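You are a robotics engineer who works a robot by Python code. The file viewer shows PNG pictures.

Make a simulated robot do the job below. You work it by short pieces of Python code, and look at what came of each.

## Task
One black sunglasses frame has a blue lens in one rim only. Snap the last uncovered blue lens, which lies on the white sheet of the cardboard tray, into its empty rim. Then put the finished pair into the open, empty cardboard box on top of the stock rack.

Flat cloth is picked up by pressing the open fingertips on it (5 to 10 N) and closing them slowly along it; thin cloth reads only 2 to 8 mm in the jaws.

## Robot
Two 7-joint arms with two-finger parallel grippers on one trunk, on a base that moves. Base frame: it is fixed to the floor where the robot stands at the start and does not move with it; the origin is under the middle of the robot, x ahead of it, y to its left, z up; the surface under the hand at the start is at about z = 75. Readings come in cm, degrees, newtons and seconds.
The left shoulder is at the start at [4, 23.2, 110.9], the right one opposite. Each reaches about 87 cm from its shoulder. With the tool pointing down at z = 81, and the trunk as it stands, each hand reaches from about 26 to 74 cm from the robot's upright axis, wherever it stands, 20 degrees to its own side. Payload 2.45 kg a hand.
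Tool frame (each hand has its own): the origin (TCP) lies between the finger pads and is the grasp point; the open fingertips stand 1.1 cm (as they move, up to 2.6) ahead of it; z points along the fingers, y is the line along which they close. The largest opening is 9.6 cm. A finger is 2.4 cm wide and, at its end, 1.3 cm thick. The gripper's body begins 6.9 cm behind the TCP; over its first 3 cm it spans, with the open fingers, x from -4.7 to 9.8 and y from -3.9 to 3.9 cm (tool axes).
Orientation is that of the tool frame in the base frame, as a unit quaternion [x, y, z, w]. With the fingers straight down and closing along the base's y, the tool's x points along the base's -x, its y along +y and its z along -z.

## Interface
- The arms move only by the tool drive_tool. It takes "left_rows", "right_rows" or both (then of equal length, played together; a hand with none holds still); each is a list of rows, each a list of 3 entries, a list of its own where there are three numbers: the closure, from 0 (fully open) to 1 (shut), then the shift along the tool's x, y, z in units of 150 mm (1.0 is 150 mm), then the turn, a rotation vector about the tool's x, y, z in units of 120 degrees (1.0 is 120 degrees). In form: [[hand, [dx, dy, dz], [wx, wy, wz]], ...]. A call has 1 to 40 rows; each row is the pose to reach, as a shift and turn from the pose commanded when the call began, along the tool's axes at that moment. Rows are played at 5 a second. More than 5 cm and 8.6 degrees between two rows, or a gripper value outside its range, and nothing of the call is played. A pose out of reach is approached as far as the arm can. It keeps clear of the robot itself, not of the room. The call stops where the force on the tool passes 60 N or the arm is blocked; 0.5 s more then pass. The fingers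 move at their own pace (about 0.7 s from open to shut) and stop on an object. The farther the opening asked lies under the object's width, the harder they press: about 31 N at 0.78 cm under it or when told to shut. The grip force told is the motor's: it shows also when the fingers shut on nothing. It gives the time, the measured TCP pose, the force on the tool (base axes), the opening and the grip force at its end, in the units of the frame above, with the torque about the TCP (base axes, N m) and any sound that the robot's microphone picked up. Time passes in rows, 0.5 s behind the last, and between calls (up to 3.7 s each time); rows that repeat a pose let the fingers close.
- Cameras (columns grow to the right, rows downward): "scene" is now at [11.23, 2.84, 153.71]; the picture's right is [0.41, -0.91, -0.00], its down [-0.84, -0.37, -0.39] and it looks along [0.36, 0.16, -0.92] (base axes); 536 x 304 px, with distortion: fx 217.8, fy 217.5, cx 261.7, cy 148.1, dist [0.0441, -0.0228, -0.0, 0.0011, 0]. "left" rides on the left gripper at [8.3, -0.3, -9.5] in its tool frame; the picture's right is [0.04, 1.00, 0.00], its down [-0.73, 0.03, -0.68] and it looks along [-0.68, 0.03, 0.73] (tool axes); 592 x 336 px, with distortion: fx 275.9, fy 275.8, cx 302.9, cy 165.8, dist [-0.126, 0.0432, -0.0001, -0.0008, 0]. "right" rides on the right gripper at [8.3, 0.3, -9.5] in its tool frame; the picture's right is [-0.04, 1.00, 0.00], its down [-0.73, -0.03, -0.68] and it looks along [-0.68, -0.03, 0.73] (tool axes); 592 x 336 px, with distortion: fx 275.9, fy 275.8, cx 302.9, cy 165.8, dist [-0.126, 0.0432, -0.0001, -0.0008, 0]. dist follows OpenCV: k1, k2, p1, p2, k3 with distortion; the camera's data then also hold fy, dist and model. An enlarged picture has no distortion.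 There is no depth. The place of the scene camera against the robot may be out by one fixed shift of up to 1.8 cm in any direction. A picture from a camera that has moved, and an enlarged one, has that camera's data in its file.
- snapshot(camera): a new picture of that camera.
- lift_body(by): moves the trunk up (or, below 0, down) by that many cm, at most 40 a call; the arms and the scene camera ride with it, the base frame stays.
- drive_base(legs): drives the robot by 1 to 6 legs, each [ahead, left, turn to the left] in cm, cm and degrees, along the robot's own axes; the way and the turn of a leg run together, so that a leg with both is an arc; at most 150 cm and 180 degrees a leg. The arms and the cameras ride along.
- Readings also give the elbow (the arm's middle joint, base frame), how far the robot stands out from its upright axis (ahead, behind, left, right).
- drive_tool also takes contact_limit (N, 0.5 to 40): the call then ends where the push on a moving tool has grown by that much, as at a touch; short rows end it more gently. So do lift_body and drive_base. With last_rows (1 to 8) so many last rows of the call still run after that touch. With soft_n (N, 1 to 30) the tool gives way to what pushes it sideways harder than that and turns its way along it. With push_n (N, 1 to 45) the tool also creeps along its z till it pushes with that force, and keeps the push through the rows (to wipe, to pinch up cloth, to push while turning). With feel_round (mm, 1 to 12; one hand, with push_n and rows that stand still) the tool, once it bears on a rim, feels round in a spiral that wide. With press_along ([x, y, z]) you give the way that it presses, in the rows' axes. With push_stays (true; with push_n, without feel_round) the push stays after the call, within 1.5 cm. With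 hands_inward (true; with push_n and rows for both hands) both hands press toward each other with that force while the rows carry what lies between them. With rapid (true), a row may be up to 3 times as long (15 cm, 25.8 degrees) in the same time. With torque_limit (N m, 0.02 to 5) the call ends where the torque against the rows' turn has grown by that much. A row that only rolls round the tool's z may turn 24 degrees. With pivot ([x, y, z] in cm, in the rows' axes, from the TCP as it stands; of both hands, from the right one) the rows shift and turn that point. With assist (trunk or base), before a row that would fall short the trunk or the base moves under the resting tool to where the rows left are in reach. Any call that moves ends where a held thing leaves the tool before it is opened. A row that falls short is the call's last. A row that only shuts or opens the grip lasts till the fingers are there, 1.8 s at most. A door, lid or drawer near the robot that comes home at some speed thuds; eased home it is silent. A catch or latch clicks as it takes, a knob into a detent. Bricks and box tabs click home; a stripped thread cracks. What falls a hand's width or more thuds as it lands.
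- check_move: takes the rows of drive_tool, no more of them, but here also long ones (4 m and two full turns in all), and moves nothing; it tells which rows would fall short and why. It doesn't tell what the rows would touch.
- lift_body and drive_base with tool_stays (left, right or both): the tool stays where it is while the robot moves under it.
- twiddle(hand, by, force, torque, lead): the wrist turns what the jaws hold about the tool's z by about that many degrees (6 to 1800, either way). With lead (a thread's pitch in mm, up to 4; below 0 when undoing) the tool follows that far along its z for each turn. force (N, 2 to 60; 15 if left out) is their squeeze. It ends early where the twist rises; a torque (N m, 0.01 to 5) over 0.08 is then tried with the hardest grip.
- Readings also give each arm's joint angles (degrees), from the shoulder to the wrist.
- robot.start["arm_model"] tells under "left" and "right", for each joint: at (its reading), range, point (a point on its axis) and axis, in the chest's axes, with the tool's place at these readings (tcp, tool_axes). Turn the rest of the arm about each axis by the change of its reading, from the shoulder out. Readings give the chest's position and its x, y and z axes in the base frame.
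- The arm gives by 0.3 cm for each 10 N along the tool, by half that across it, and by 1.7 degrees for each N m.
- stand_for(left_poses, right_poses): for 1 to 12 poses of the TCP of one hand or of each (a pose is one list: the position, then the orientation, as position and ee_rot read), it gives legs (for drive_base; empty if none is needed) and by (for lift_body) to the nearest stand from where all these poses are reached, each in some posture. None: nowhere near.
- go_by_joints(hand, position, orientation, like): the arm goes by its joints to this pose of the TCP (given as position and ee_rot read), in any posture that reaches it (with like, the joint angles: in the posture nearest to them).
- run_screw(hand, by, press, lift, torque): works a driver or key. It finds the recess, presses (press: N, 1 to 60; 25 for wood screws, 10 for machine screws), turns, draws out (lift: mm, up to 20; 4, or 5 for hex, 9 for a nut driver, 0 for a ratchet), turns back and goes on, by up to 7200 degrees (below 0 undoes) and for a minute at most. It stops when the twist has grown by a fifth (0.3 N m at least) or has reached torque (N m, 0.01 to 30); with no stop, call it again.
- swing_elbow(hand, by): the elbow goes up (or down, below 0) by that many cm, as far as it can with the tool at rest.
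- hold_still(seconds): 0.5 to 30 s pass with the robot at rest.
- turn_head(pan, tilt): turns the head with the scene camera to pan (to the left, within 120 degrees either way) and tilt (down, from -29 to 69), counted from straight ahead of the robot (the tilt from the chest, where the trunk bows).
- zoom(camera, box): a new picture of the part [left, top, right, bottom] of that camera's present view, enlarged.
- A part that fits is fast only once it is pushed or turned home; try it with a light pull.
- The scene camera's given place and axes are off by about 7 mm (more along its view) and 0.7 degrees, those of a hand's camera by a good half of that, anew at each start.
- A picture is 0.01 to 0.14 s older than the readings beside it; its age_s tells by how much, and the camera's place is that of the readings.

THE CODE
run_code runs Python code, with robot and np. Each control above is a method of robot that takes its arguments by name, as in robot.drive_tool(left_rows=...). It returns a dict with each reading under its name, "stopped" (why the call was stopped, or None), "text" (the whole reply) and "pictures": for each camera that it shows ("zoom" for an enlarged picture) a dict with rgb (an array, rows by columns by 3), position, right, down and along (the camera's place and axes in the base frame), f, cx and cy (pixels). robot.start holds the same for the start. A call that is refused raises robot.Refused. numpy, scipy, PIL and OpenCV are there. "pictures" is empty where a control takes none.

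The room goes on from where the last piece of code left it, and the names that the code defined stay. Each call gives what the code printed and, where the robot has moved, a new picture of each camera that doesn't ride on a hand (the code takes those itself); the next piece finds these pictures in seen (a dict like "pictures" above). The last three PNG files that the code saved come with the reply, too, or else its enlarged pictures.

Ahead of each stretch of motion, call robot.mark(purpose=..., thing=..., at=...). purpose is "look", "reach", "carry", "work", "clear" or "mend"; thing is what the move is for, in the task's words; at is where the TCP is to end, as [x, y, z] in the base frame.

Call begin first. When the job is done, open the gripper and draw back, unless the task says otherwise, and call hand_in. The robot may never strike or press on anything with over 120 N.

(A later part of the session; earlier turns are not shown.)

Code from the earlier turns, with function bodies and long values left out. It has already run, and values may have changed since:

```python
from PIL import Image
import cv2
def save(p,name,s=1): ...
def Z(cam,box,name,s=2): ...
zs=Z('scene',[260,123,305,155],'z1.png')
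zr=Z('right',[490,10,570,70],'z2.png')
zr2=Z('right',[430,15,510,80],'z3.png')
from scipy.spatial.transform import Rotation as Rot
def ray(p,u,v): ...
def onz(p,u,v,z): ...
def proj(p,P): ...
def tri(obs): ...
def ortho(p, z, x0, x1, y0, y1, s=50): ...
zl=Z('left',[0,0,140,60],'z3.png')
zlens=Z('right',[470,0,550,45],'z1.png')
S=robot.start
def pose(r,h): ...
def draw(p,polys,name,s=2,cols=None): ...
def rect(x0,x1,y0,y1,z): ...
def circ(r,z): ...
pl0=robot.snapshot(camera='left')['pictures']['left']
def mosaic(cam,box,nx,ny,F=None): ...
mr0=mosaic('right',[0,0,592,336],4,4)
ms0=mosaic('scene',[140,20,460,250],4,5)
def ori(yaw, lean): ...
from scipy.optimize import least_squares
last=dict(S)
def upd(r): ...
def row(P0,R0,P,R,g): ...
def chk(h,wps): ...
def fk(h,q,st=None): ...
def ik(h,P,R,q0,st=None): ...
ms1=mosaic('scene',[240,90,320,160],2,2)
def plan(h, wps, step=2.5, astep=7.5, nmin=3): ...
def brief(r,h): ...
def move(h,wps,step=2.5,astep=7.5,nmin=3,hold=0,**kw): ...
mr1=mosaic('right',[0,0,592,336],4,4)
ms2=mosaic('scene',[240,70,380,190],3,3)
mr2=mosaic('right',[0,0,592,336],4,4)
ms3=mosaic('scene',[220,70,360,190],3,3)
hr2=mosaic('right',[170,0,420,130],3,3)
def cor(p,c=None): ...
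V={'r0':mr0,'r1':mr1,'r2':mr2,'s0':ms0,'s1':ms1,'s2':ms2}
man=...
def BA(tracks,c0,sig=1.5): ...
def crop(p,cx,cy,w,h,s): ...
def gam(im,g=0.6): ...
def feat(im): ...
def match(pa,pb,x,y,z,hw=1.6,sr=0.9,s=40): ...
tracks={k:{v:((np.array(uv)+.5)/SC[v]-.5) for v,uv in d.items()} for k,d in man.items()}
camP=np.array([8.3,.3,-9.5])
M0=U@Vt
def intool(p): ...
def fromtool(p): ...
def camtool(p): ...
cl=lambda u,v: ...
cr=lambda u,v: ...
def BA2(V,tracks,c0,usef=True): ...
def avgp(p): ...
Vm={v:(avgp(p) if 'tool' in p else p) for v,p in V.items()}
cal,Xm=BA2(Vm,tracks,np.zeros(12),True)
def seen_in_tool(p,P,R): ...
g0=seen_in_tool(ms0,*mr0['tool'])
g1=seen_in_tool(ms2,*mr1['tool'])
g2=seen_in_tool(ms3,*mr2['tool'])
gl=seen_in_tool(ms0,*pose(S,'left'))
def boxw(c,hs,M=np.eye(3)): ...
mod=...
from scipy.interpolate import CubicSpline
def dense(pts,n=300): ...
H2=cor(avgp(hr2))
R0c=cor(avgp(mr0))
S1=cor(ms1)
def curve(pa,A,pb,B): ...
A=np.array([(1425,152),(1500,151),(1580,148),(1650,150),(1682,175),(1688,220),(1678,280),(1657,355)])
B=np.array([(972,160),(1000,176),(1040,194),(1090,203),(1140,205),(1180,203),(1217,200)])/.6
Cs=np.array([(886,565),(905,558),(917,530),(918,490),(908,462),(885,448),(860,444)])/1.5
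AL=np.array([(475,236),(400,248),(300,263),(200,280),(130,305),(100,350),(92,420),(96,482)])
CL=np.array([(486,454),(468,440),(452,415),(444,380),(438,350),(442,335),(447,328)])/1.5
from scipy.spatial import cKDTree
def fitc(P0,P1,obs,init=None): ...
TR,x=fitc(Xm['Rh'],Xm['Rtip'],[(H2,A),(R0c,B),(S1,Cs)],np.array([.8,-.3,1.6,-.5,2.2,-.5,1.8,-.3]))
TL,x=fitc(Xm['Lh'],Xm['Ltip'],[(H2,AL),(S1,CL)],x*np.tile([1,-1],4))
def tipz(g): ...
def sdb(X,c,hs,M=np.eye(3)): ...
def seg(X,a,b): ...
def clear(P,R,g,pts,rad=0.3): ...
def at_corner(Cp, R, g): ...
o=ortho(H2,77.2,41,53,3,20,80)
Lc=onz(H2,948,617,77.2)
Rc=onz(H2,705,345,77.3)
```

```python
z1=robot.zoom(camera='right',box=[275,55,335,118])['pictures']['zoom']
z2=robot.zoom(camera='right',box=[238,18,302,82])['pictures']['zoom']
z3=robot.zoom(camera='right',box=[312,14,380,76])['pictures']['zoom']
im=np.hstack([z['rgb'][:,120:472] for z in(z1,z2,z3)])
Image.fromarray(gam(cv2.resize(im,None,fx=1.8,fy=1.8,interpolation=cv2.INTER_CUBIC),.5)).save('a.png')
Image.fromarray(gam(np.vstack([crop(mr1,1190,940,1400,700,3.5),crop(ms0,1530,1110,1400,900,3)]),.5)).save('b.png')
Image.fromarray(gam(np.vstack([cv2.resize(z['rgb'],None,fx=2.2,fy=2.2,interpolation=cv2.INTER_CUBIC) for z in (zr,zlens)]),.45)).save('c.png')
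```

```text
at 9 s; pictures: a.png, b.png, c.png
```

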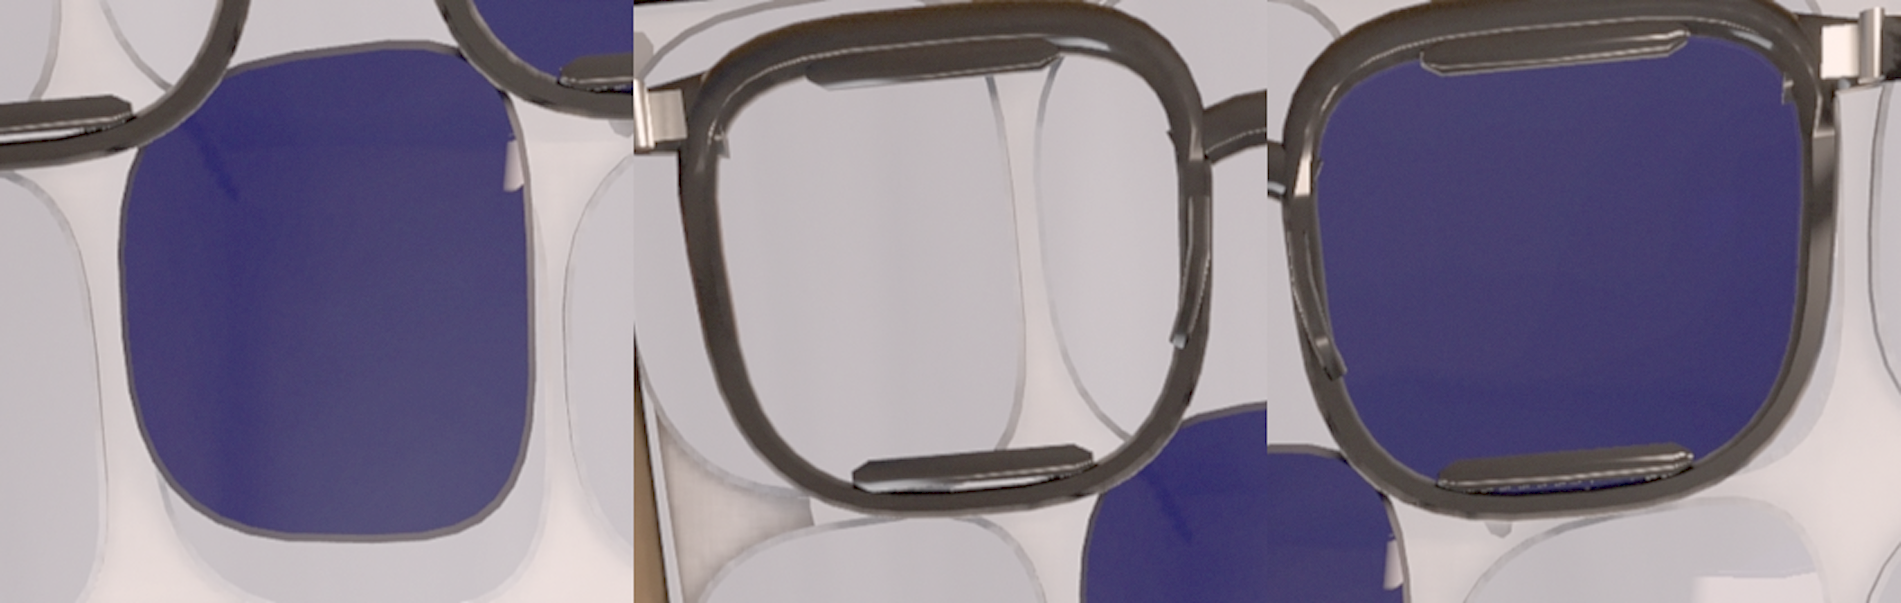

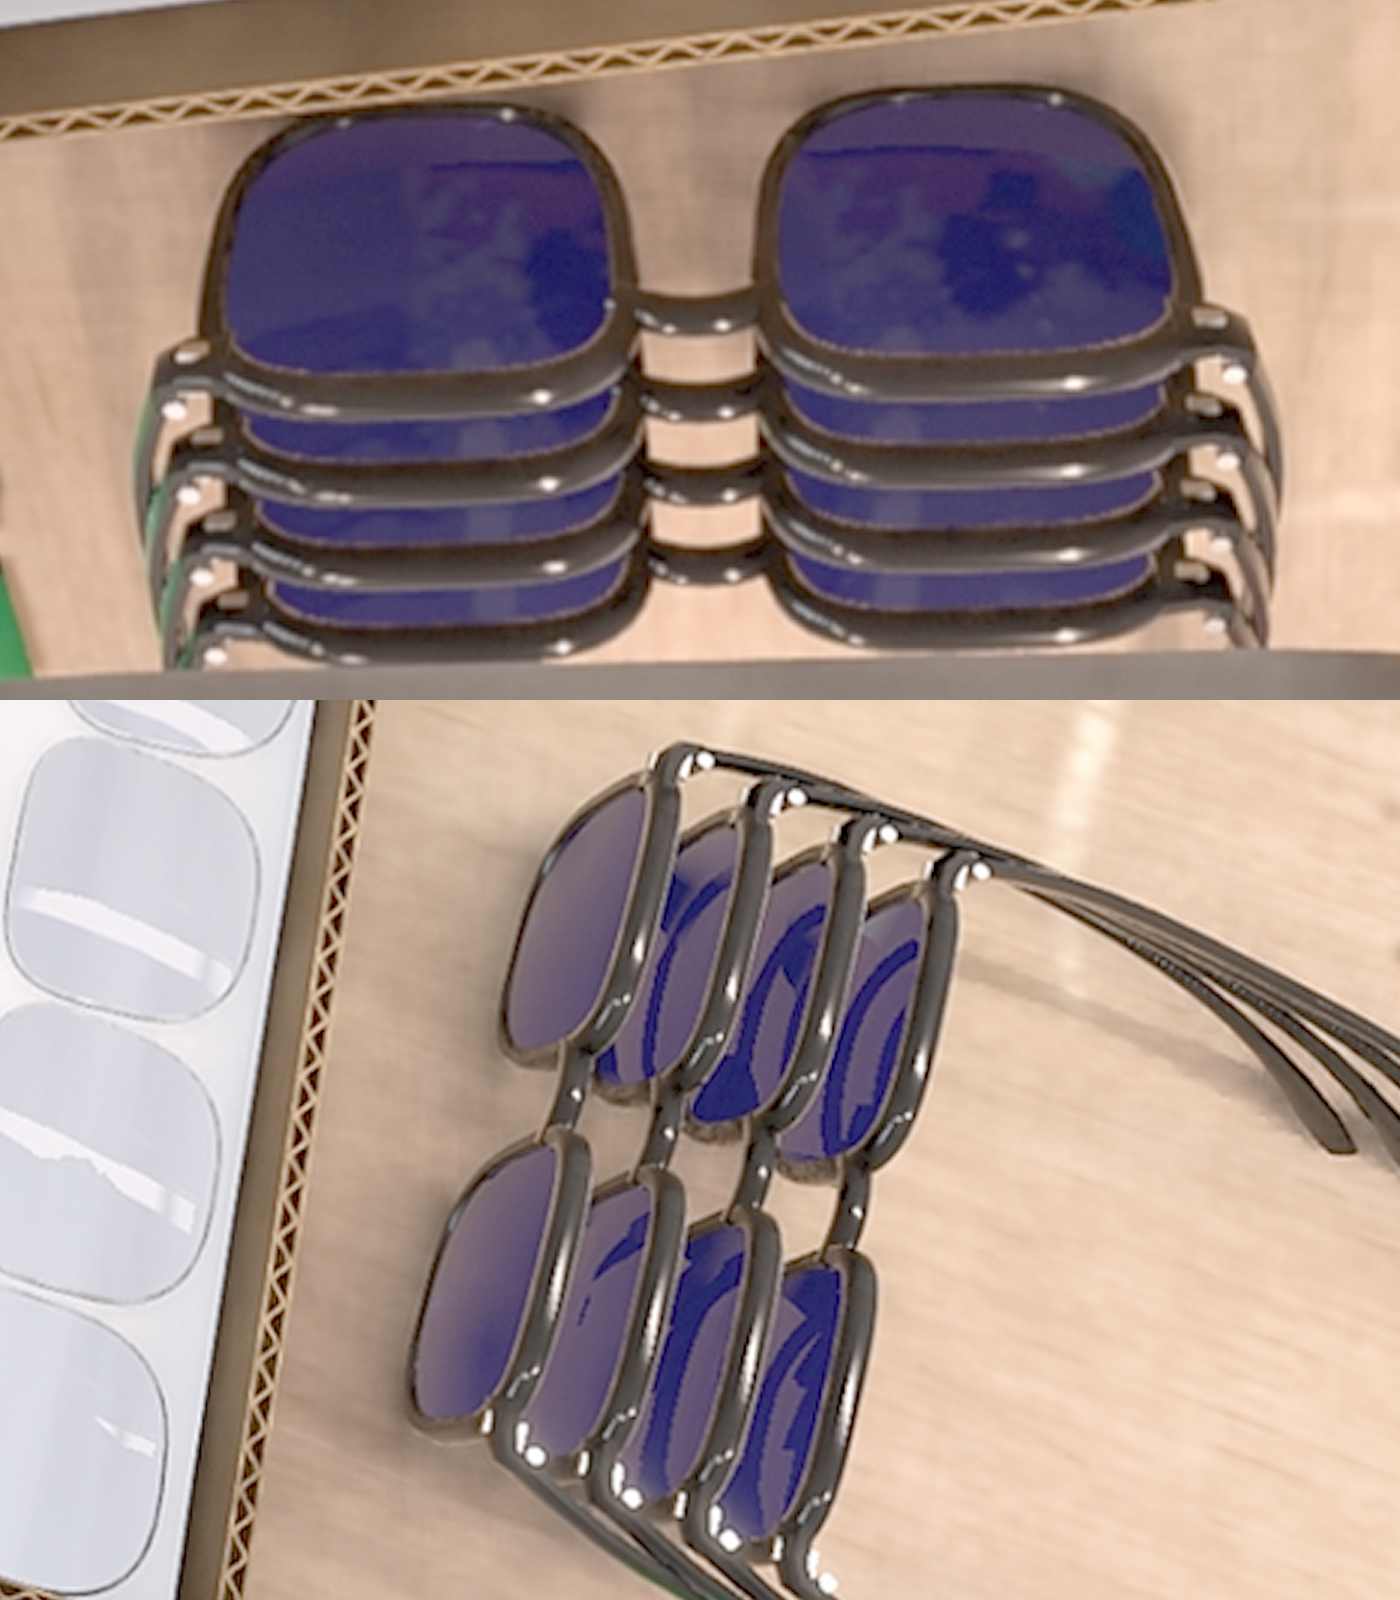

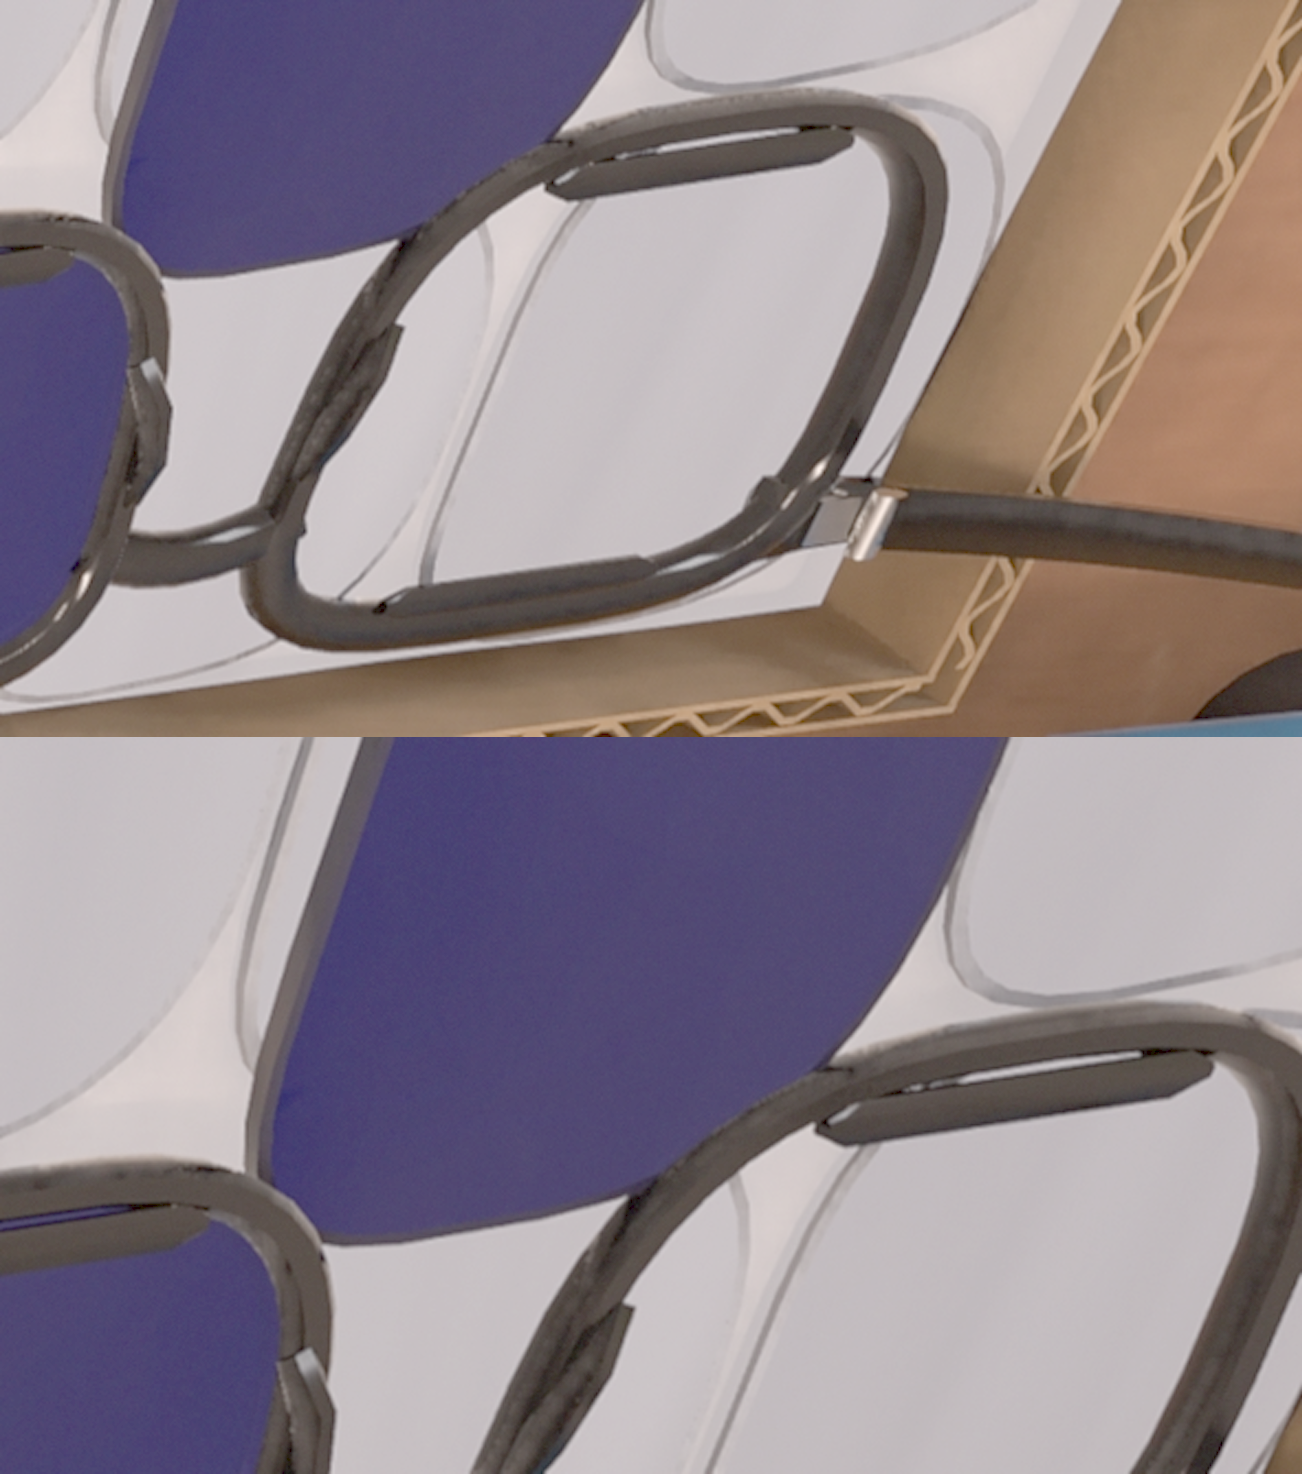

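```python
zlens['tool']=mr0['tool'];zr['tool']=mr0['tool'];zr2['tool']=mr0['tool']
for z in(z1,z2,z3): z['tool']=mr2['tool']
bx=(42.2,48.4,8.4,14.4)
a=ortho(cor(avgp(z1)),77.1,*bx,100);b=ortho(cor(avgp(zlens)),77.1,*bx,100);c=ortho(cor(zs),77.1,*bx,100)
def outline(im,th=0.5):
    g=cv2.GaussianBlur(im.astype(np.float32),(0,0),1.5);m=((g[...,2]>g[...,0]*1.45+3)&(g[...,0]<70)).astype(np.uint8)
    cs,_=cv2.findContours(m,cv2.RETR_EXTERNAL,cv2.CHAIN_APPROX_NONE);return max(cs,key=cv2.contourArea)[:,0].astype(float)
oa,ob,oc=outline(a),outline(b),outline(c)
def rowext(o,r): 
    s=o[abs(o[:,1]-r)<1.1][:,0];return (s.min(),s.max()) if len(s) else (np.nan,np.nan)
print('far end rows',oa[:,1].min(),ob[:,1].min(),oc[:,1].min(),'near',oa[:,1].max(),oc[:,1].max())
for d in range(30,330,30):
    ea=rowext(oa,oa[:,1].min()+d);eb=rowext(ob,ob[:,1].min()+d);print(d,ea,eb,np.subtract(eb,ea))
def colext(o,r): 
    s=o[abs(o[:,0]-r)<1.1][:,1];return (s.min(),s.max()) if len(s) else (np.nan,np.nan)
ma=(oa[:,0].min()+oa[:,0].max())/2;mc=(oc[:,0].min()+oc[:,0].max())/2;print(np.ptp(oa[:,0]),np.ptp(oc[:,0]))
for d in range(-200,210,40):
    ea=colext(oa,ma+d);ec=colext(oc,mc+d*np.ptp(oc[:,0])/np.ptp(oa[:,0]));print(d,ea,ec,np.subtract(ec,ea))
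Image.fromarray(gam(np.hstack([a,b,c]),.5)).save('a.png')
Image.fromarray(gam(cv2.resize(zl['rgb'],None,fx=2.5,fy=2.5,interpolation=cv2.INTER_CUBIC),.6)).save('b.png')
```

```text
far end rows 61.0 48.0 50.0 near 557.0 553.0
30 (np.float64(195.0), np.float64(470.0)) (np.float64(184.0), np.float64(458.0)) [-11. -12.]
60 (np.float64(168.0), np.float64(489.0)) (np.float64(157.0), np.float64(483.0)) [-11.  -6.]
90 (np.float64(126.0), np.float64(491.0)) (np.float64(117.0), np.float64(493.0)) [-9.  2.]
120 (np.float64(104.0), np.float64(489.0)) (np.float64(94.0), np.float64(498.0)) [-10.   9.]
150 (np.float64(95.0), np.float64(510.0)) (np.float64(84.0), np.float64(501.0)) [-11.  -9.]
180 (np.float64(91.0), np.float64(513.0)) (np.float64(79.0), np.float64(503.0)) [-12. -10.]
210 (np.float64(89.0), np.float64(516.0)) (np.float64(77.0), np.float64(505.0)) [-12. -11.]
240 (np.float64(91.0), np.float64(517.0)) (np.float64(78.0), np.float64(507.0)) [-13. -10.]
270 (np.float64(92.0), np.float64(519.0)) (np.float64(79.0), np.float64(509.0)) [-13. -10.]
300 (np.float64(95.0), np.float64(521.0)) (np.float64(81.0), np.float64(512.0)) [-14.  -9.]
434.0 438.0
-200 (np.float64(174.0), np.float64(430.0)) (np.float64(167.0), np.float64(423.0)) [-7. -7.]
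-160 (np.float64(139.0), np.float64(506.0)) (np.float64(134.0), np.float64(502.0)) [-5. -4.]
-120 (np.float64(100.0), np.float64(536.0)) (np.float64(97.0), np.float64(531.0)) [-3. -5.]
-80 (np.float64(82.0), np.float64(551.0)) (np.float64(72.0), np.float64(547.0)) [-10.  -4.]
-40 (np.float64(74.0), np.float64(556.0)) (np.float64(63.0), np.float64(552.0)) [-11.  -4.]
0 (np.float64(68.0), np.float64(557.0)) (np.float64(58.0), np.float64(553.0)) [-10.  -4.]
40 (np.float64(63.0), np.float64(556.0)) (np.float64(53.0), np.float64(552.0)) [-10.  -4.]
80 (np.float64(61.0), np.float64(554.0)) (np.float64(51.0), np.float64(550.0)) [-10.  -4.]
120 (np.float64(65.0), np.float64(550.0)) (np.float64(53.0), np.float64(546.0)) [-12.  -4.]
160 (np.float64(88.0), np.float64(536.0)) (np.float64(81.0), np.float64(531.0)) [-7. -5.]
200 (np.float64(197.0), np.float64(496.0)) (np.float64(154.0), np.float64(491.0)) [-43.  -5.]
at 9 s; pictures: a.png, b.png
```

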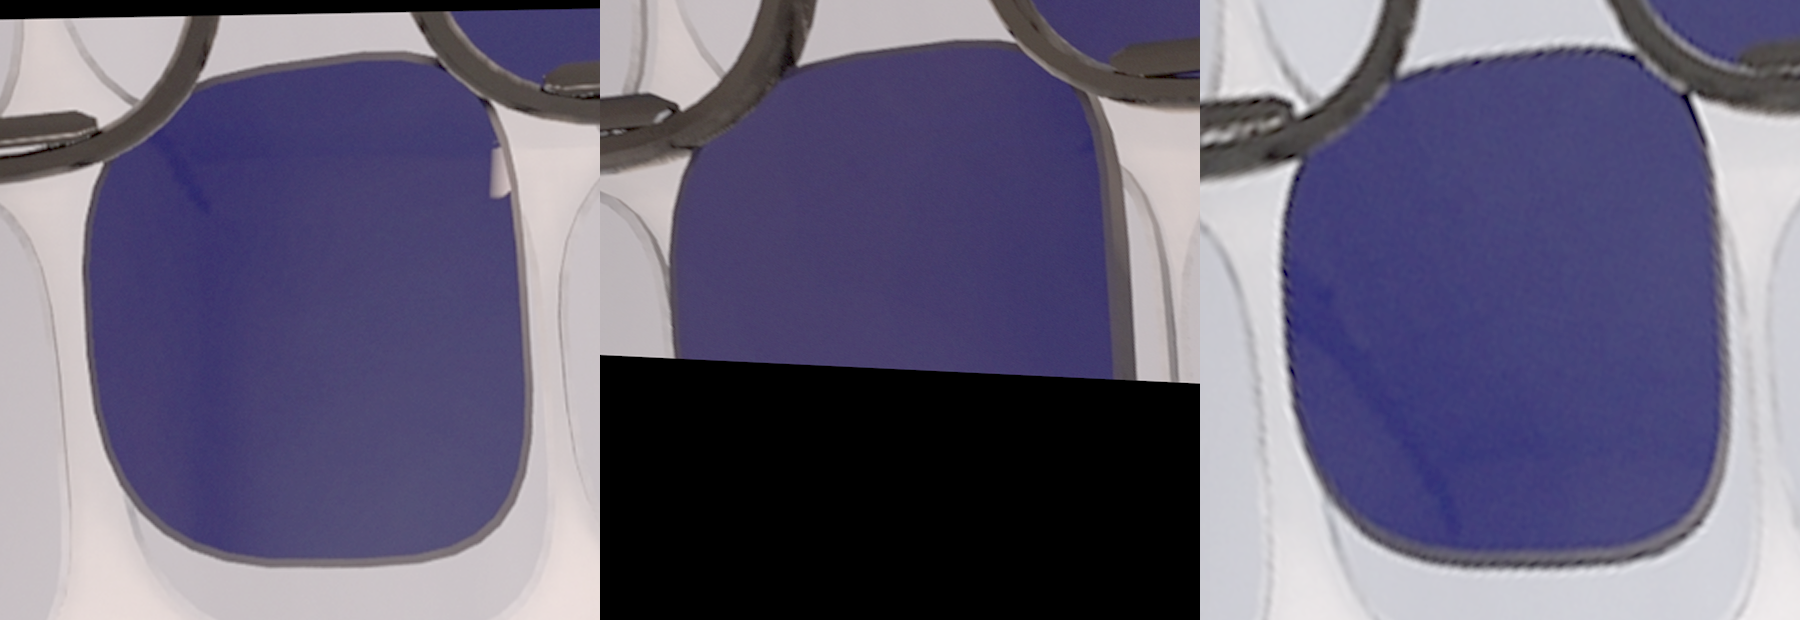

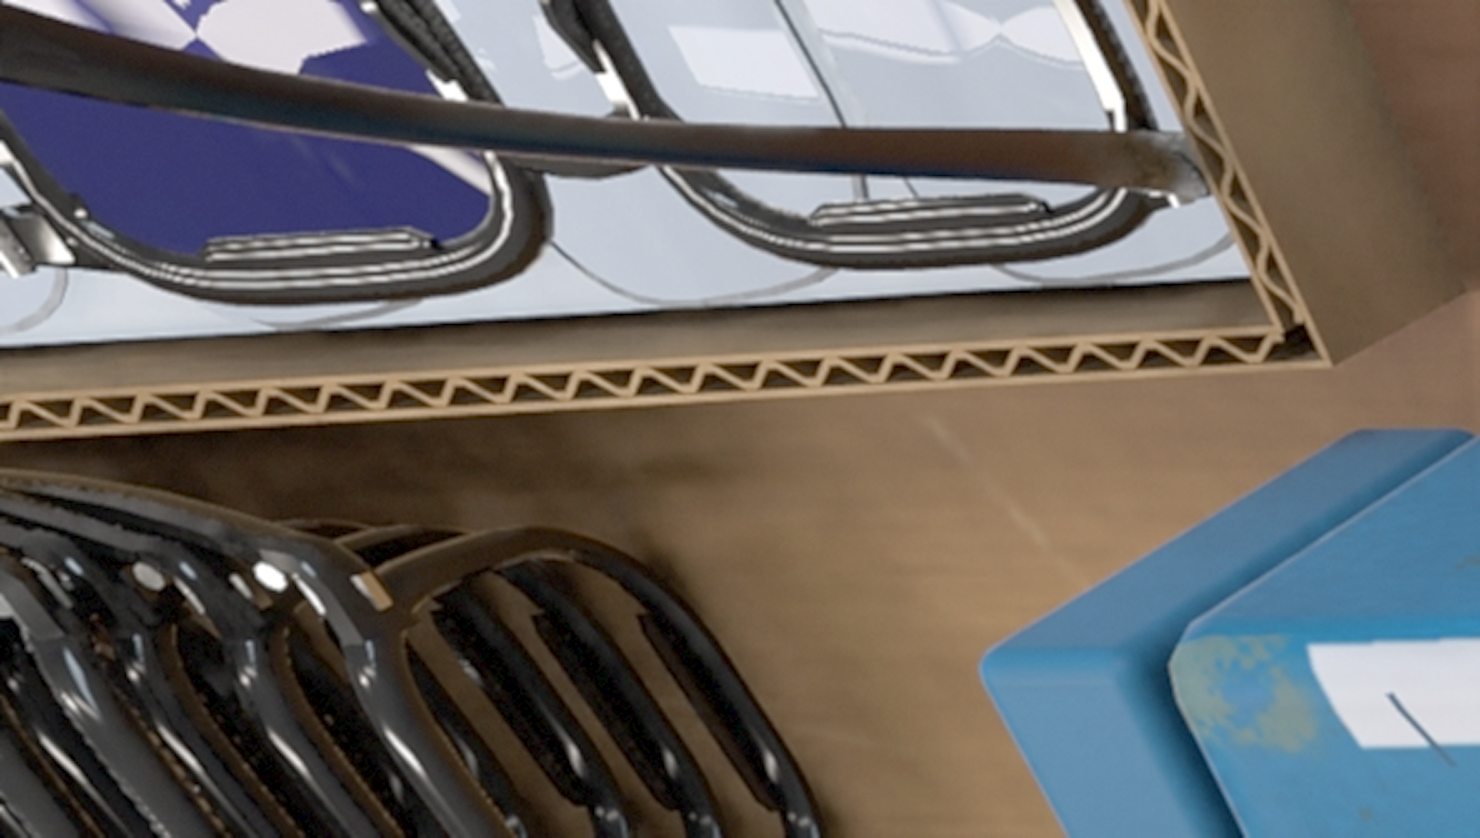

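```python
ml=mosaic('left',[0,0,130,40],3,1);Image.fromarray(gam(cv2.resize(ml['rgb'],None,fx=1.5,fy=1.5,interpolation=cv2.INTER_CUBIC),.55)).save('a.png')
ml2=mosaic('left',[0,35,110,180],2,4);Image.fromarray(gam(ml2['rgb'],.45)).save('b.png')
ms4=mosaic('scene',[365,170,410,228],1,2);Image.fromarray(gam(cv2.resize(ms4['rgb'],None,fx=2,fy=2,interpolation=cv2.INTER_CUBIC),.5)).save('c.png')
```

```text
at 9 s; pictures: a.png, b.png, c.png
```

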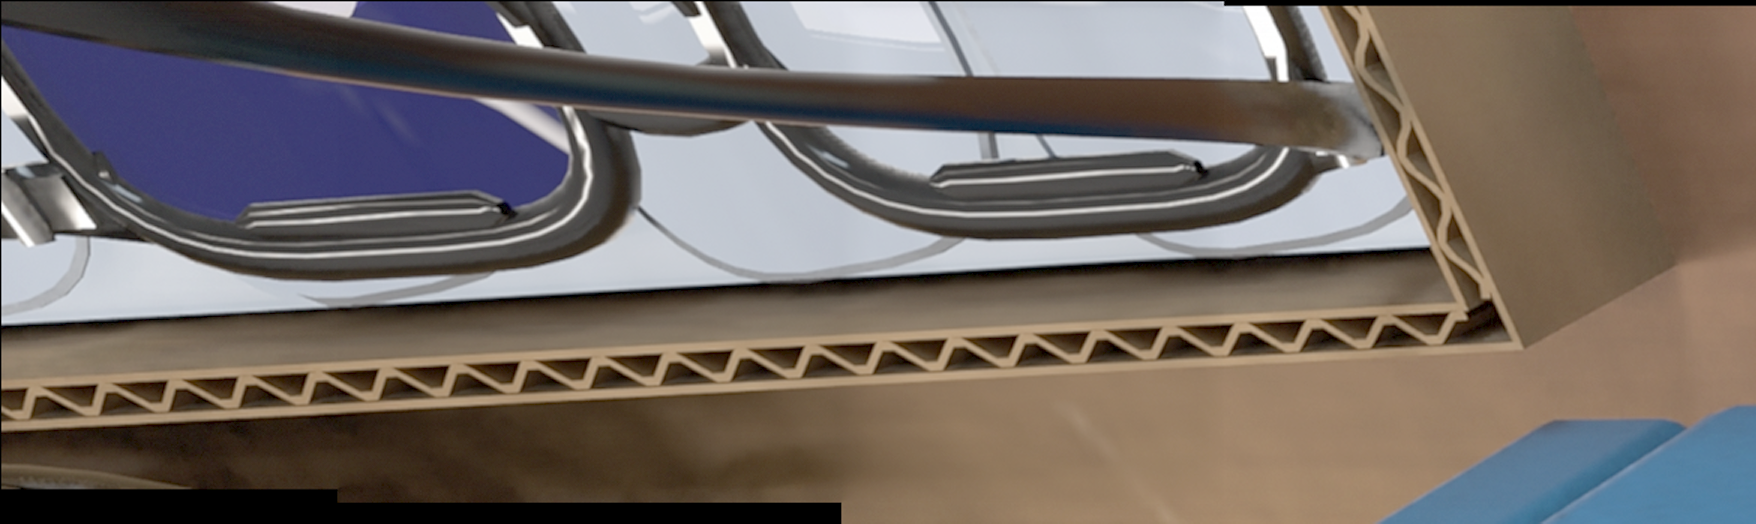

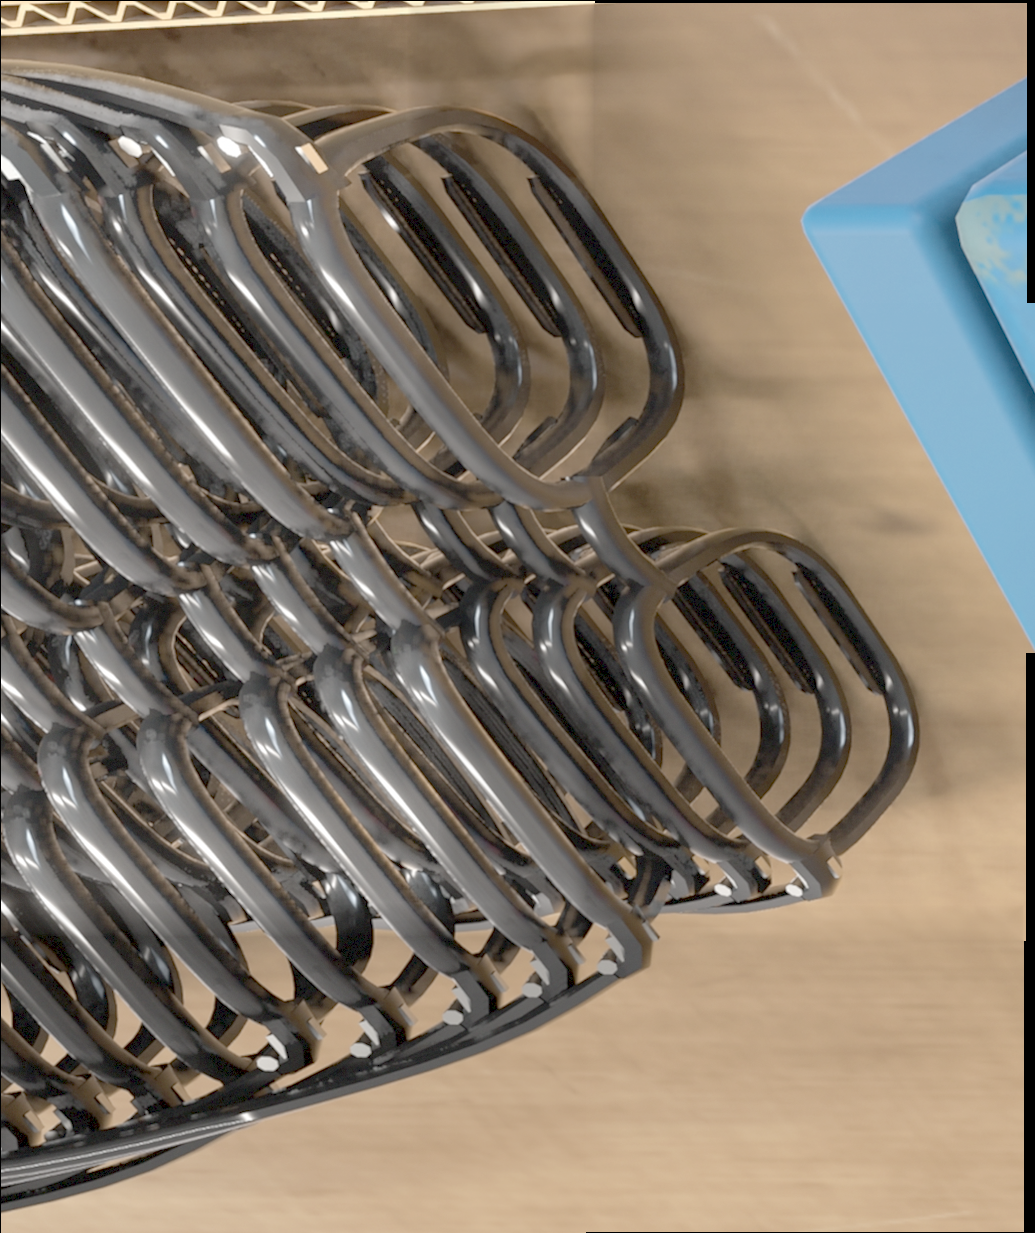

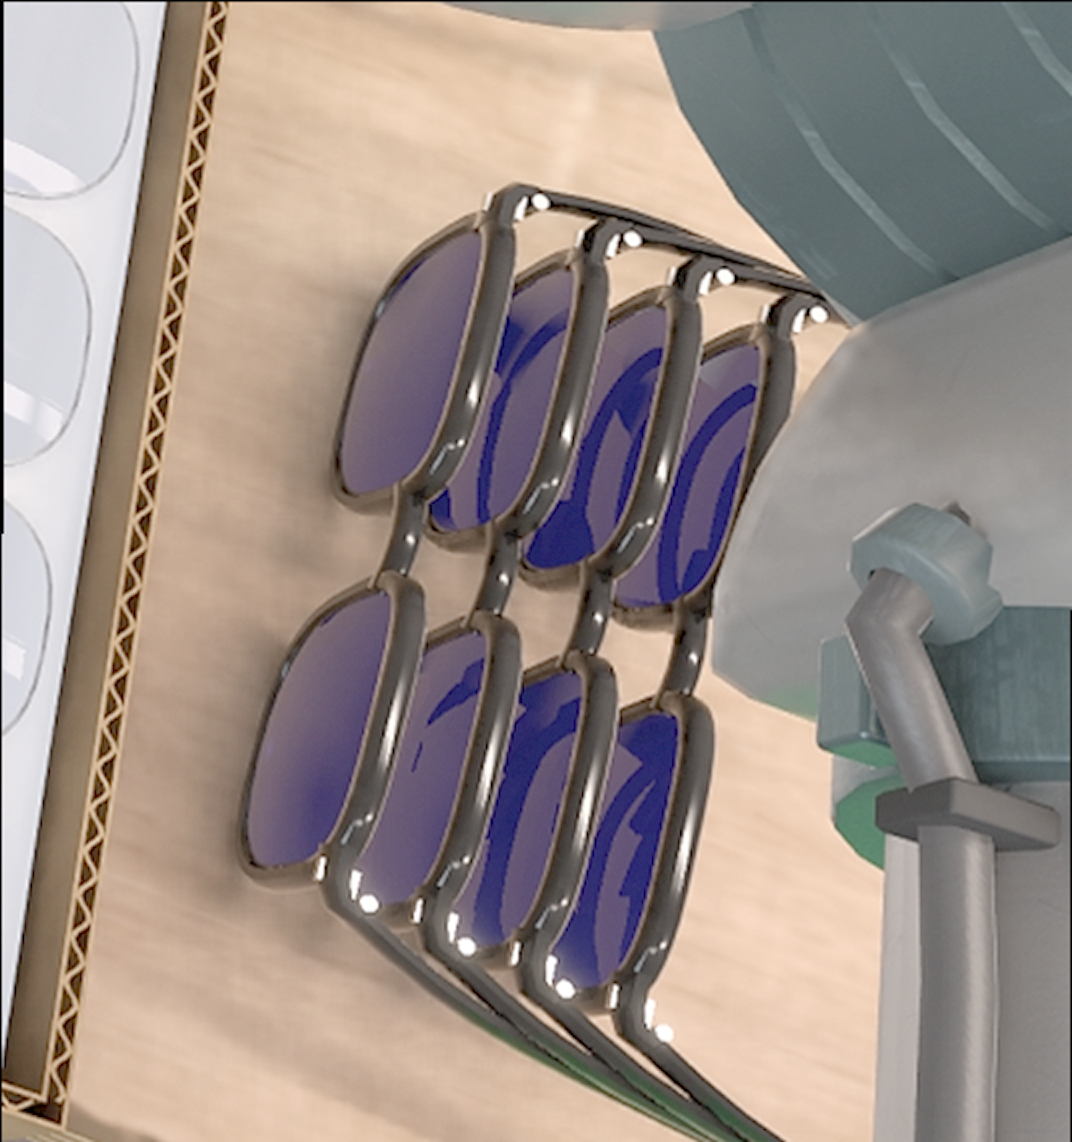

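```python
S0=cor(ms0)
print('bottle cap',[onz(S0,105/.8,400/.8,z).round(1) for z in (103,105,107)],'base',onz(cor(avgp(mr2)),255/.8,590/.8,76).round(1))
print('warmer foot corner',onz(S1,495/1.5,375/1.5,76).round(1),'top corner',[onz(S1,497/1.5,250/1.5,z).round(1) for z in (84,86,88)])
print('can',[onz(S0,290/.8,360/.8,z).round(1) for z in (85,88)],onz(pl0,372,18,87).round(1))
for uv in [(120,177),(45,275),(195,275),(30,540),(555,28)]:
    o,d=ray(S0,uv[0]/.8,uv[1]/.8);print(uv,(o+d*(49.5-o[1])/d[1]).round(1))
def hor(yaw,roll,pitch=0):
    # tool z level towards yaw; roll 0: camera to the right; roll 90: camera up; 180: camera left
    B=Rot.from_matrix(np.array([[0,-1,0],[0,0,-1],[1,0,0.]]).T)
    return Rot.from_euler('z',yaw,degrees=True)*Rot.from_euler('y',pitch,degrees=True)*B*Rot.from_euler('z',-roll,degrees=True)
print(hor(0,90).apply([1,0,0]))
def ike(h,P,R,q0,elb,w=0.03):
    rg=np.array(S['arm_model'][h]['range']);q0=np.clip(q0,rg[:,0]+.1,rg[:,1]-.1)
    def f(q):
        p,r,pts=fk(h,q);return np.r_[p-P,np.degrees((r*R.inv()).as_rotvec())*.3,(pts[3]-elb)*w,(q-q0)*0.0005]
    s=least_squares(f,q0,bounds=(rg[:,0],rg[:,1]));return s.x,np.linalg.norm(s.fun[:6])
qL=np.array(last['left_joint angles'])
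for P,R in [([46,9,92],hor(-15,0)),([52,7,92],hor(-15,0)),([52,24,99],hor(0,180)),([50,12,95],hor(-20,180))]:
  for q5 in(-120,0,120):
    for q7 in (-90,90):
        q,e=ike('left',np.array(P),R,np.array([10,10,-20,120,q5,0,q7]),[5,28,78])
        if e<.1: print(P,q.round(),fk('left',q)[2][3].round())
```

```text
bottle cap [array([ 32.9,  42.8, 103. ]), array([ 32.1,  41.2, 105. ]), array([ 31.2,  39.6, 107. ])] base [31.6 39.8 76. ]
warmer foot corner [54.2 19.4 76. ] top corner [array([53.9, 19.4, 84. ]), array([52.6, 18.9, 86. ]), array([51.4, 18.4, 88. ])]
can [array([49.3, 46.8, 85. ]), array([47.6, 44.9, 88. ])] [48.6 45.9 87. ]
(120, 177) [ 45.6  49.5 104.8]
(45, 275) [ 38.   49.5 104.5]
(195, 275) [47.1 49.5 95.2]
(30, 540) [26.7 49.5 92.8]
(555, 28) [101.2  49.5  75.6]
[ 3.08148791e-33 -1.57009246e-16  1.00000000e+00]
[46, 9, 92] [ -12.  -18.  -11.  136. -164.   35. -123.] [-3. 13. 79.]
[46, 9, 92] [ -2.  13. -27. 136. -22. -38. 116.] [ 2. 30. 77.]
[46, 9, 92] [  68.   45. -104.  136.  -39.  -81. -172.] [27. 46. 98.]
[46, 9, 92] [ -2.  13. -27. 136. -22. -38. 116.] [ 2. 30. 77.]
[46, 9, 92] [ -2.  13. -27. 136. 158.  38. -64.] [ 2. 30. 77.]
[46, 9, 92] [ -2.  12. -27. 136. -22. -38. 116.] [ 2. 29. 77.]
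[52, 7, 92] [  8.   8. -27. 126. -19. -37. 113.] [ 8. 27. 77.]
[52, 7, 92] [  68.   41.  -97.  126.  -34.  -74. -172.] [29. 43. 98.]
[52, 7, 92] [  8.   8. -27. 126. -19. -37. 113.] [ 8. 27. 77.]
[52, 7, 92] [  8.   8. -27. 126. 161.  37. -67.] [ 8. 27. 77.]
[52, 7, 92] [  8.   8. -26. 126. -19. -37. 113.] [ 8. 27. 77.]
[52, 24, 99] [  8.   8.  -3. 137.  -3. -50. -80.] [ 9. 28. 77.]
[52, 24, 99] [  8.   8.  -3. 137.  -3. -50. -80.] [ 9. 28. 77.]
[52, 24, 99] [  8.   8.  -3. 137.  -3. -50. -80.] [ 9. 28. 77.]
[52, 24, 99] [  8.   8.  -3. 137.  -3. -50. -80.] [ 9. 28. 77.]
[50, 12, 95] [  4.   9. -14. 134.   9. -40. -89.] [ 6. 28. 77.]
[50, 12, 95] [   2.    1.   -9.  134. -164.   42.   78.] [ 5. 23. 76.]
[50, 12, 95] [  4.   9. -14. 134.   9. -40. -89.] [ 6. 28. 77.]
[50, 12, 95] [  4.   9. -14. 134.   9. -40. -88.] [ 6. 28. 77.]
[50, 12, 95] [  4.   9. -14. 134.   9. -40. -89.] [ 6. 28. 77.]
[50, 12, 95] [ 15.  33. -32. 134. 164.  42. 136.] [11. 41. 82.]
at 9 s; pictures: none, as the robot has not moved
```

```python
def armpts(h,q,g=3.0,st=None):
    P,R,J=fk(h,q,st);out=[]
    for t in np.linspace(.3,1,6): out.append((J[1]+t*(J[3]-J[1]),6.0,'upper'))
    out.append((J[3],7.,'elbow'))
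    for t in np.linspace(0,1,8): out.append((J[3]+t*(J[5]-J[3]),5.2,'fore'))
    for p,r,n in [([0,0,-15],4,'ring'),([0,0,-9],5,'body'),([9,0,-10],2,'cam'),([6,0,-11],1,'cam'),([0,g/2+1,-3],1.5,'f'),([0,-g/2-1,-3],1.5,'f'),([0,g/2+.5,1.3],1.4,'f'),([0,-g/2-.5,1.3],1.4,'f')]: out.append((P+R.apply(p),r,n))
    return out
def room(pts):
    X=np.array([p[0] for p in pts]);r=np.array([p[1] for p in pts])
    d={'wall':np.where(X[:,2]>106,49,46)-X[:,1],'bottle':np.minimum(seg(X,[31.6,40,75],[31.6,40,98])-4.7,seg(X,[31.6,40,98],[31.6,40,106])-2),
       'table':sdb(X,[65,-20,74],[41,70,4.6]),'warmer':sdb(X,[66,30,80],[12,11,4.5]),'pile':sdb(X,[64,-10,80],[9,19,5.5])}
    return {k:(round(float((v-r).min()),1),pts[int((v-r).argmin())][2]) for k,v in d.items()}
def sweep(h,qa,qb,g=3,n=11):
    for t in np.linspace(0,1,n):
        q=qa+t*(qb-qa);P,R,J=fk(h,q);print(round(t,1),'tcp',P.round(),'z',R.apply([0,0,1]).round(1),'wr',J[5].round(),'el',J[3].round(),{k:v for k,v in room(armpts(h,q,g)).items() if v[0]<6})
qB,_=ike('left',np.array([46,9,92]),hor(-15,0),np.array([-2,13,-27,136,-22,-38,116]),[5,28,78])
sweep('left',qL,qB)
print(tri([(R0c,1222/.6,167/.6),(S1,497/1.5,250/1.5)]))
```

```text
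0.0 tcp [ 51.  40. 102.] z [ 0. -0. -1.] wr [ 51.  40. 123.] el [ 32.  16. 130.] {'wall': (1.7, 'f')}
0.1 tcp [46. 50. 98.] z [-0.   0.1 -1. ] wr [ 47.  47. 118.] el [ 36.  18. 123.] {'wall': (-7.2, 'f'), 'bottle': (4.4, 'cam')}
0.2 tcp [41. 59. 97.] z [-0.1  0.4 -0.9] wr [ 42.  51. 117.] el [ 38.  20. 117.] {'wall': (-15.3, 'f'), 'bottle': (4.5, 'cam')}
0.3 tcp [ 36.  65. 101.] z [-0.1  0.6 -0.8] wr [ 39.  52. 117.] el [ 38.  21. 109.] {'wall': (-21.4, 'f'), 'bottle': (3.2, 'fore')}
0.4 tcp [ 34.  68. 107.] z [-0.1  0.8 -0.5] wr [ 38.  51. 117.] el [ 37.  23. 102.] {'wall': (-22.3, 'f'), 'bottle': (0.5, 'fore')}
0.5 tcp [ 37.  67. 114.] z [-0.1  1.  -0.2] wr [ 38.  47. 117.] el [35. 24. 95.] {'wall': (-21.0, 'f'), 'bottle': (-1.2, 'fore')}
0.6 tcp [ 42.  61. 118.] z [0.2 1.  0.1] wr [ 39.  41. 115.] el [31. 25. 89.] {'wall': (-15.3, 'f'), 'bottle': (-1.2, 'fore'), 'table': (3.5, 'elbow')}
0.7 tcp [ 50.  51. 118.] z [0.5 0.8 0.3] wr [ 40.  34. 111.] el [25. 26. 84.] {'wall': (-5.6, 'f'), 'bottle': (-0.5, 'fore'), 'table': (-1.8, 'elbow')}
0.8 tcp [ 54.  38. 112.] z [0.8 0.5 0.3] wr [ 38.  27. 104.] el [18. 27. 80.] {'bottle': (3.1, 'fore'), 'table': (-1.1, 'elbow')}
0.9 tcp [ 54.  23. 102.] z [1.  0.1 0.2] wr [34. 20. 98.] el [11. 28. 77.] {'table': (3.0, 'fore')}
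1.0 tcp [46.  9. 92.] z [ 1.  -0.3 -0. ] wr [26. 14. 92.] el [ 2. 30. 77.] {'table': (5.1, 'fore')}
(array([54.98, 20.14, 78.35]), [2.06, 2.06])
at 9 s; pictures: none, as the robot has not moved
```

```python
robot.mark(purpose='reach',thing='black sunglasses frame',at=[49.5,7,97])
r=upd(robot.lift_body(by=10));print(r['text'])
def sim(h,pl,q,g=3,every=3):
    for i,(P,R,_) in enumerate(pl):
        q,e=ik(h,P,R,q)
        if i%every==0 or i==len(pl)-1:
            J=fk(h,q)[2];print(i,P.round(),'q',q.round(),round(e,1),'el',J[3].round(),'wr',J[5].round(),{k:v for k,v in room(armpts(h,q,g)).items() if v[0]<5})
    return q
def rolled(R,a): return R*Rot.from_euler('x',a,degrees=True)
Rg=rolled(ori(5,0),-11);print(Rg.apply([0,0,-1]))
```

```text
t: 10.8
left_position: [51.49, 40.13, 112.04]
left_ee_rot: [0.001, 1.0, -0.001, -0.001]
left_wrist_force: [0.6, -0.6, 0.7]
left_torque: [0.02, 0.0, 0.02]
left_finger_gap: 9.61
left_grasp_force: 0.0
left_joint angles: [127.1, -16.4, 122.0, 86.0, -126.4, -75.4, -55.0]
left_elbow: [30.92, 15.93, 139.14]
right_position: [41.98, 10.99, 102.92]
right_ee_rot: [0.974, 0.032, 0.226, -0.005]
right_wrist_force: [0.1, 0.2, 0.6]
right_torque: [0.01, 0.04, 0.01]
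right_finger_gap: 6.04
right_grasp_force: 0.0
right_joint angles: [87.6, 1.6, -85.4, 105.4, -118.9, 99.3, 96.3]
right_elbow: [36.96, -21.49, 118.77]
trunk travel left (down, up): [-37.7, 19.0]
robot x, y, heading: [0.12, 0.29, -0.0]
stands out: [56.6, 27.6, 47.2, 29.0]
chest position: [1.17, 0.15, 120.97]
chest axes: [[0.9995, -0.0001, -0.0318], [0.0, 1.0, -0.0015], [0.0318, 0.0015, 0.9995]]
head pan, tilt: [24.0, 66.5]
[-0.0166301   0.19008291  0.98162718]
at 11 s; pictures: scene
```

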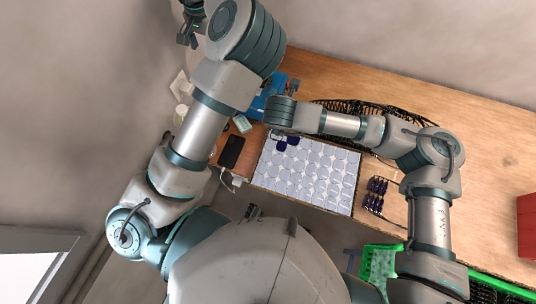

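```python
mr3=mosaic('right',[150,0,592,260],3,3); mr3['tool']=pose(last,'right')
RL1=hor(-15,20,25);PL1=np.array([48,37,126])+RL1.apply([0,0,20.7])
qL=np.array(last['left_joint angles'])
pl=plan('left',[(PL1,RL1,0.7)]);q=sim('left',pl,qL,6)
for el in ([36,12,125],[36,14,112],[34,20,100],[30,26,95]):
    q,e=ike('left',PL1,RL1,q,el,0.01);print(q.round(),round(e,2),fk('left',q)[2][3].round(),room(armpts('left',q)))
keep=dict(last);last['left_position']=PL1;last['left_ee_rot']=RL1.as_quat()
q2=sim('left',plan('left',[([52,22,104],hor(-15,8,8),.7),([45,10,95],hor(-15,0),.7)]),q,3,2)
last.update(keep)
qR=sim('right',plan('right',[([49.5,6.8,97],Rg,.66),([49.6,5,88],Rg,.66),([52,3,104],ori(-15,0),.66)]),np.array(last['right_joint angles']))
def chk2(L,R_):
    a=pose(last,'left');b=pose(last,'right');return robot.check_move(left_rows=[row(*a,w[0],w[1],0) for w in L],right_rows=[row(*b,w[0],w[1],0) for w in R_])['text']
print(chk2([(PL1,RL1)],[([49.5,6.8,97],Rg)]))
```

```text
0 [ 52.  40. 112.] q [ 126.  -15.  122.   84. -125.  -76.  -52.] 0.0 el [ 31.  17. 139.] wr [ 52.  41. 133.] {'wall': (3.3, 'fore')}
3 [ 54.  38. 113.] q [ 128.  -11.  124.   82. -117.  -79.  -40.] 0.0 el [ 31.  19. 140.] wr [ 51.  43. 133.] {'wall': (1.0, 'fore')}
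6 [ 57.  37. 114.] q [ 130.   -9.  128.   84. -105.  -77.  -28.] 0.0 el [ 31.  21. 141.] wr [ 50.  44. 132.] {'wall': (-0.2, 'fore')}
9 [ 60.  35. 115.] q [132.  -8. 132.  88. -92. -72. -18.] 0.0 el [ 30.  21. 142.] wr [ 49.  44. 131.] {'wall': (0.3, 'fore')}
12 [ 63.  34. 116.] q [134.  -9. 137.  94. -76. -64. -12.] 0.0 el [ 29.  20. 143.] wr [ 48.  41. 128.] {'wall': (2.6, 'fore')}
15 [ 66.  32. 117.] q [136. -11. 143.  98. -58. -56.  -8.] 0.0 el [ 29.  18. 143.] wr [ 48.  38. 126.] {}
16 [ 66.  32. 117.] q [136. -12. 144.  99. -55. -55.  -8.] 0.0 el [ 29.  18. 143.] wr [ 48.  37. 126.] {}
[124. -23. 125.  99. -47. -68.   4.] 0.0 [ 31.  12. 137.] {'wall': (6.8, 'fore'), 'bottle': (18.8, 'fore'), 'table': (35.0, 'f'), 'warmer': (29.1, 'f'), 'pile': (35.6, 'f')}
[124. -23. 125.  99. -47. -68.   4.] 0.01 [ 31.  12. 137.] {'wall': (6.8, 'fore'), 'bottle': (18.8, 'fore'), 'table': (35.0, 'f'), 'warmer': (29.1, 'f'), 'pile': (35.6, 'f')}
[124. -23. 125.  99. -47. -68.   4.] 0.01 [ 31.  12. 137.] {'wall': (6.8, 'fore'), 'bottle': (18.8, 'fore'), 'table': (35.0, 'f'), 'warmer': (29.1, 'f'), 'pile': (35.6, 'f')}
[124. -23. 125.  99. -47. -68.   4.] 0.01 [ 31.  12. 137.] {'wall': (6.8, 'fore'), 'bottle': (18.8, 'fore'), 'table': (35.0, 'f'), 'warmer': (29.1, 'f'), 'pile': (35.6, 'f')}
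0 [ 65.  32. 117.] q [125. -23. 127. 101. -46. -68.   1.] 0.0 el [ 31.  12. 137.] wr [ 47.  37. 125.] {}
2 [ 62.  30. 114.] q [128. -23. 135. 110. -39. -70. -13.] 0.0 el [ 30.  12. 138.] wr [ 44.  35. 122.] {}
4 [ 59.  28. 111.] q [128. -23. 142. 119. -31. -75. -27.] 0.0 el [ 30.  12. 138.] wr [ 40.  33. 117.] {}
6 [ 56.  26. 108.] q [126. -23. 147. 125. -23. -84. -38.] 0.3 el [ 31.  12. 137.] wr [ 37.  31. 113.] {}
8 [ 53.  23. 106.] q [119. -23. 147. 127. -19. -96. -44.] 1.9 el [ 32.  12. 134.] wr [ 34.  32. 109.] {'bottle': (2.1, 'fore')}
10 [ 51.  21. 103.] q [ 112.  -23.  147.  127.  -17. -107.  -49.] 3.7 el [ 34.  12. 130.] wr [ 32.  32. 105.] {'bottle': (1.1, 'fore')}
12 [ 49.  18. 100.] q [ 105.  -23.  147.  126.  -16. -115.  -54.] 5.8 el [ 35.  11. 126.] wr [ 31.  32. 102.] {'bottle': (-0.7, 'fore')}
14 [47. 14. 98.] q [ 102.  -23.  147.  123.  -21. -115.  -59.] 8.5 el [ 35.  11. 124.] wr [ 32.  31. 100.] {'bottle': (-1.1, 'fore')}
16 [45. 11. 95.] q [  98.  -23.  147.  119.  -24. -115.  -63.] 11.0 el [ 35.  11. 122.] wr [32. 31. 97.] {'bottle': (-0.9, 'fore')}
17 [45. 10. 95.] q [  97.  -23.  147.  118.  -24. -115.  -64.] 11.6 el [ 35.  11. 122.] wr [33. 31. 97.] {'bottle': (-0.8, 'fore')}
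0 [ 43.  11. 103.] q [  87.    2.  -85.  102. -117.   98.   93.] 0.0 el [ 37. -21. 119.] wr [ 35.  10. 121.] {}
3 [49.  8. 99.] q [  85.    0.  -85.   80. -107.  100.   74.] 0.0 el [ 37. -20. 118.] wr [ 46.  10. 119.] {}
6 [50.  6. 92.] q [  80.   -1.  -88.   70. -106.   98.   66.] 0.0 el [ 36. -19. 114.] wr [ 49.  10. 113.] {}
9 [50.  5. 88.] q [  76.    0.  -89.   70. -108.   94.   67.] 0.0 el [ 36. -20. 112.] wr [ 49.   8. 109.] {'pile': (4.1, 'f')}
12 [50.  4. 92.] q [  78.    5.  -85.   74. -106.   95.   75.] 0.0 el [ 36. -23. 113.] wr [ 51.   6. 113.] {}
15 [ 52.   3. 102.] q [  85.    7.  -77.   76. -100.  100.   81.] 0.0 el [ 37. -24. 118.] wr [ 52.   3. 123.] {}
16 [ 52.   3. 104.] q [ 86.   7. -76.  75. -98. 102.  82.] 0.0 el [ 37. -24. 119.] wr [ 52.   3. 125.] {}
every row is in reach
at 11 s; pictures: scene, 153_zoom.png, 154_zoom.png, 155_zoom.png
```

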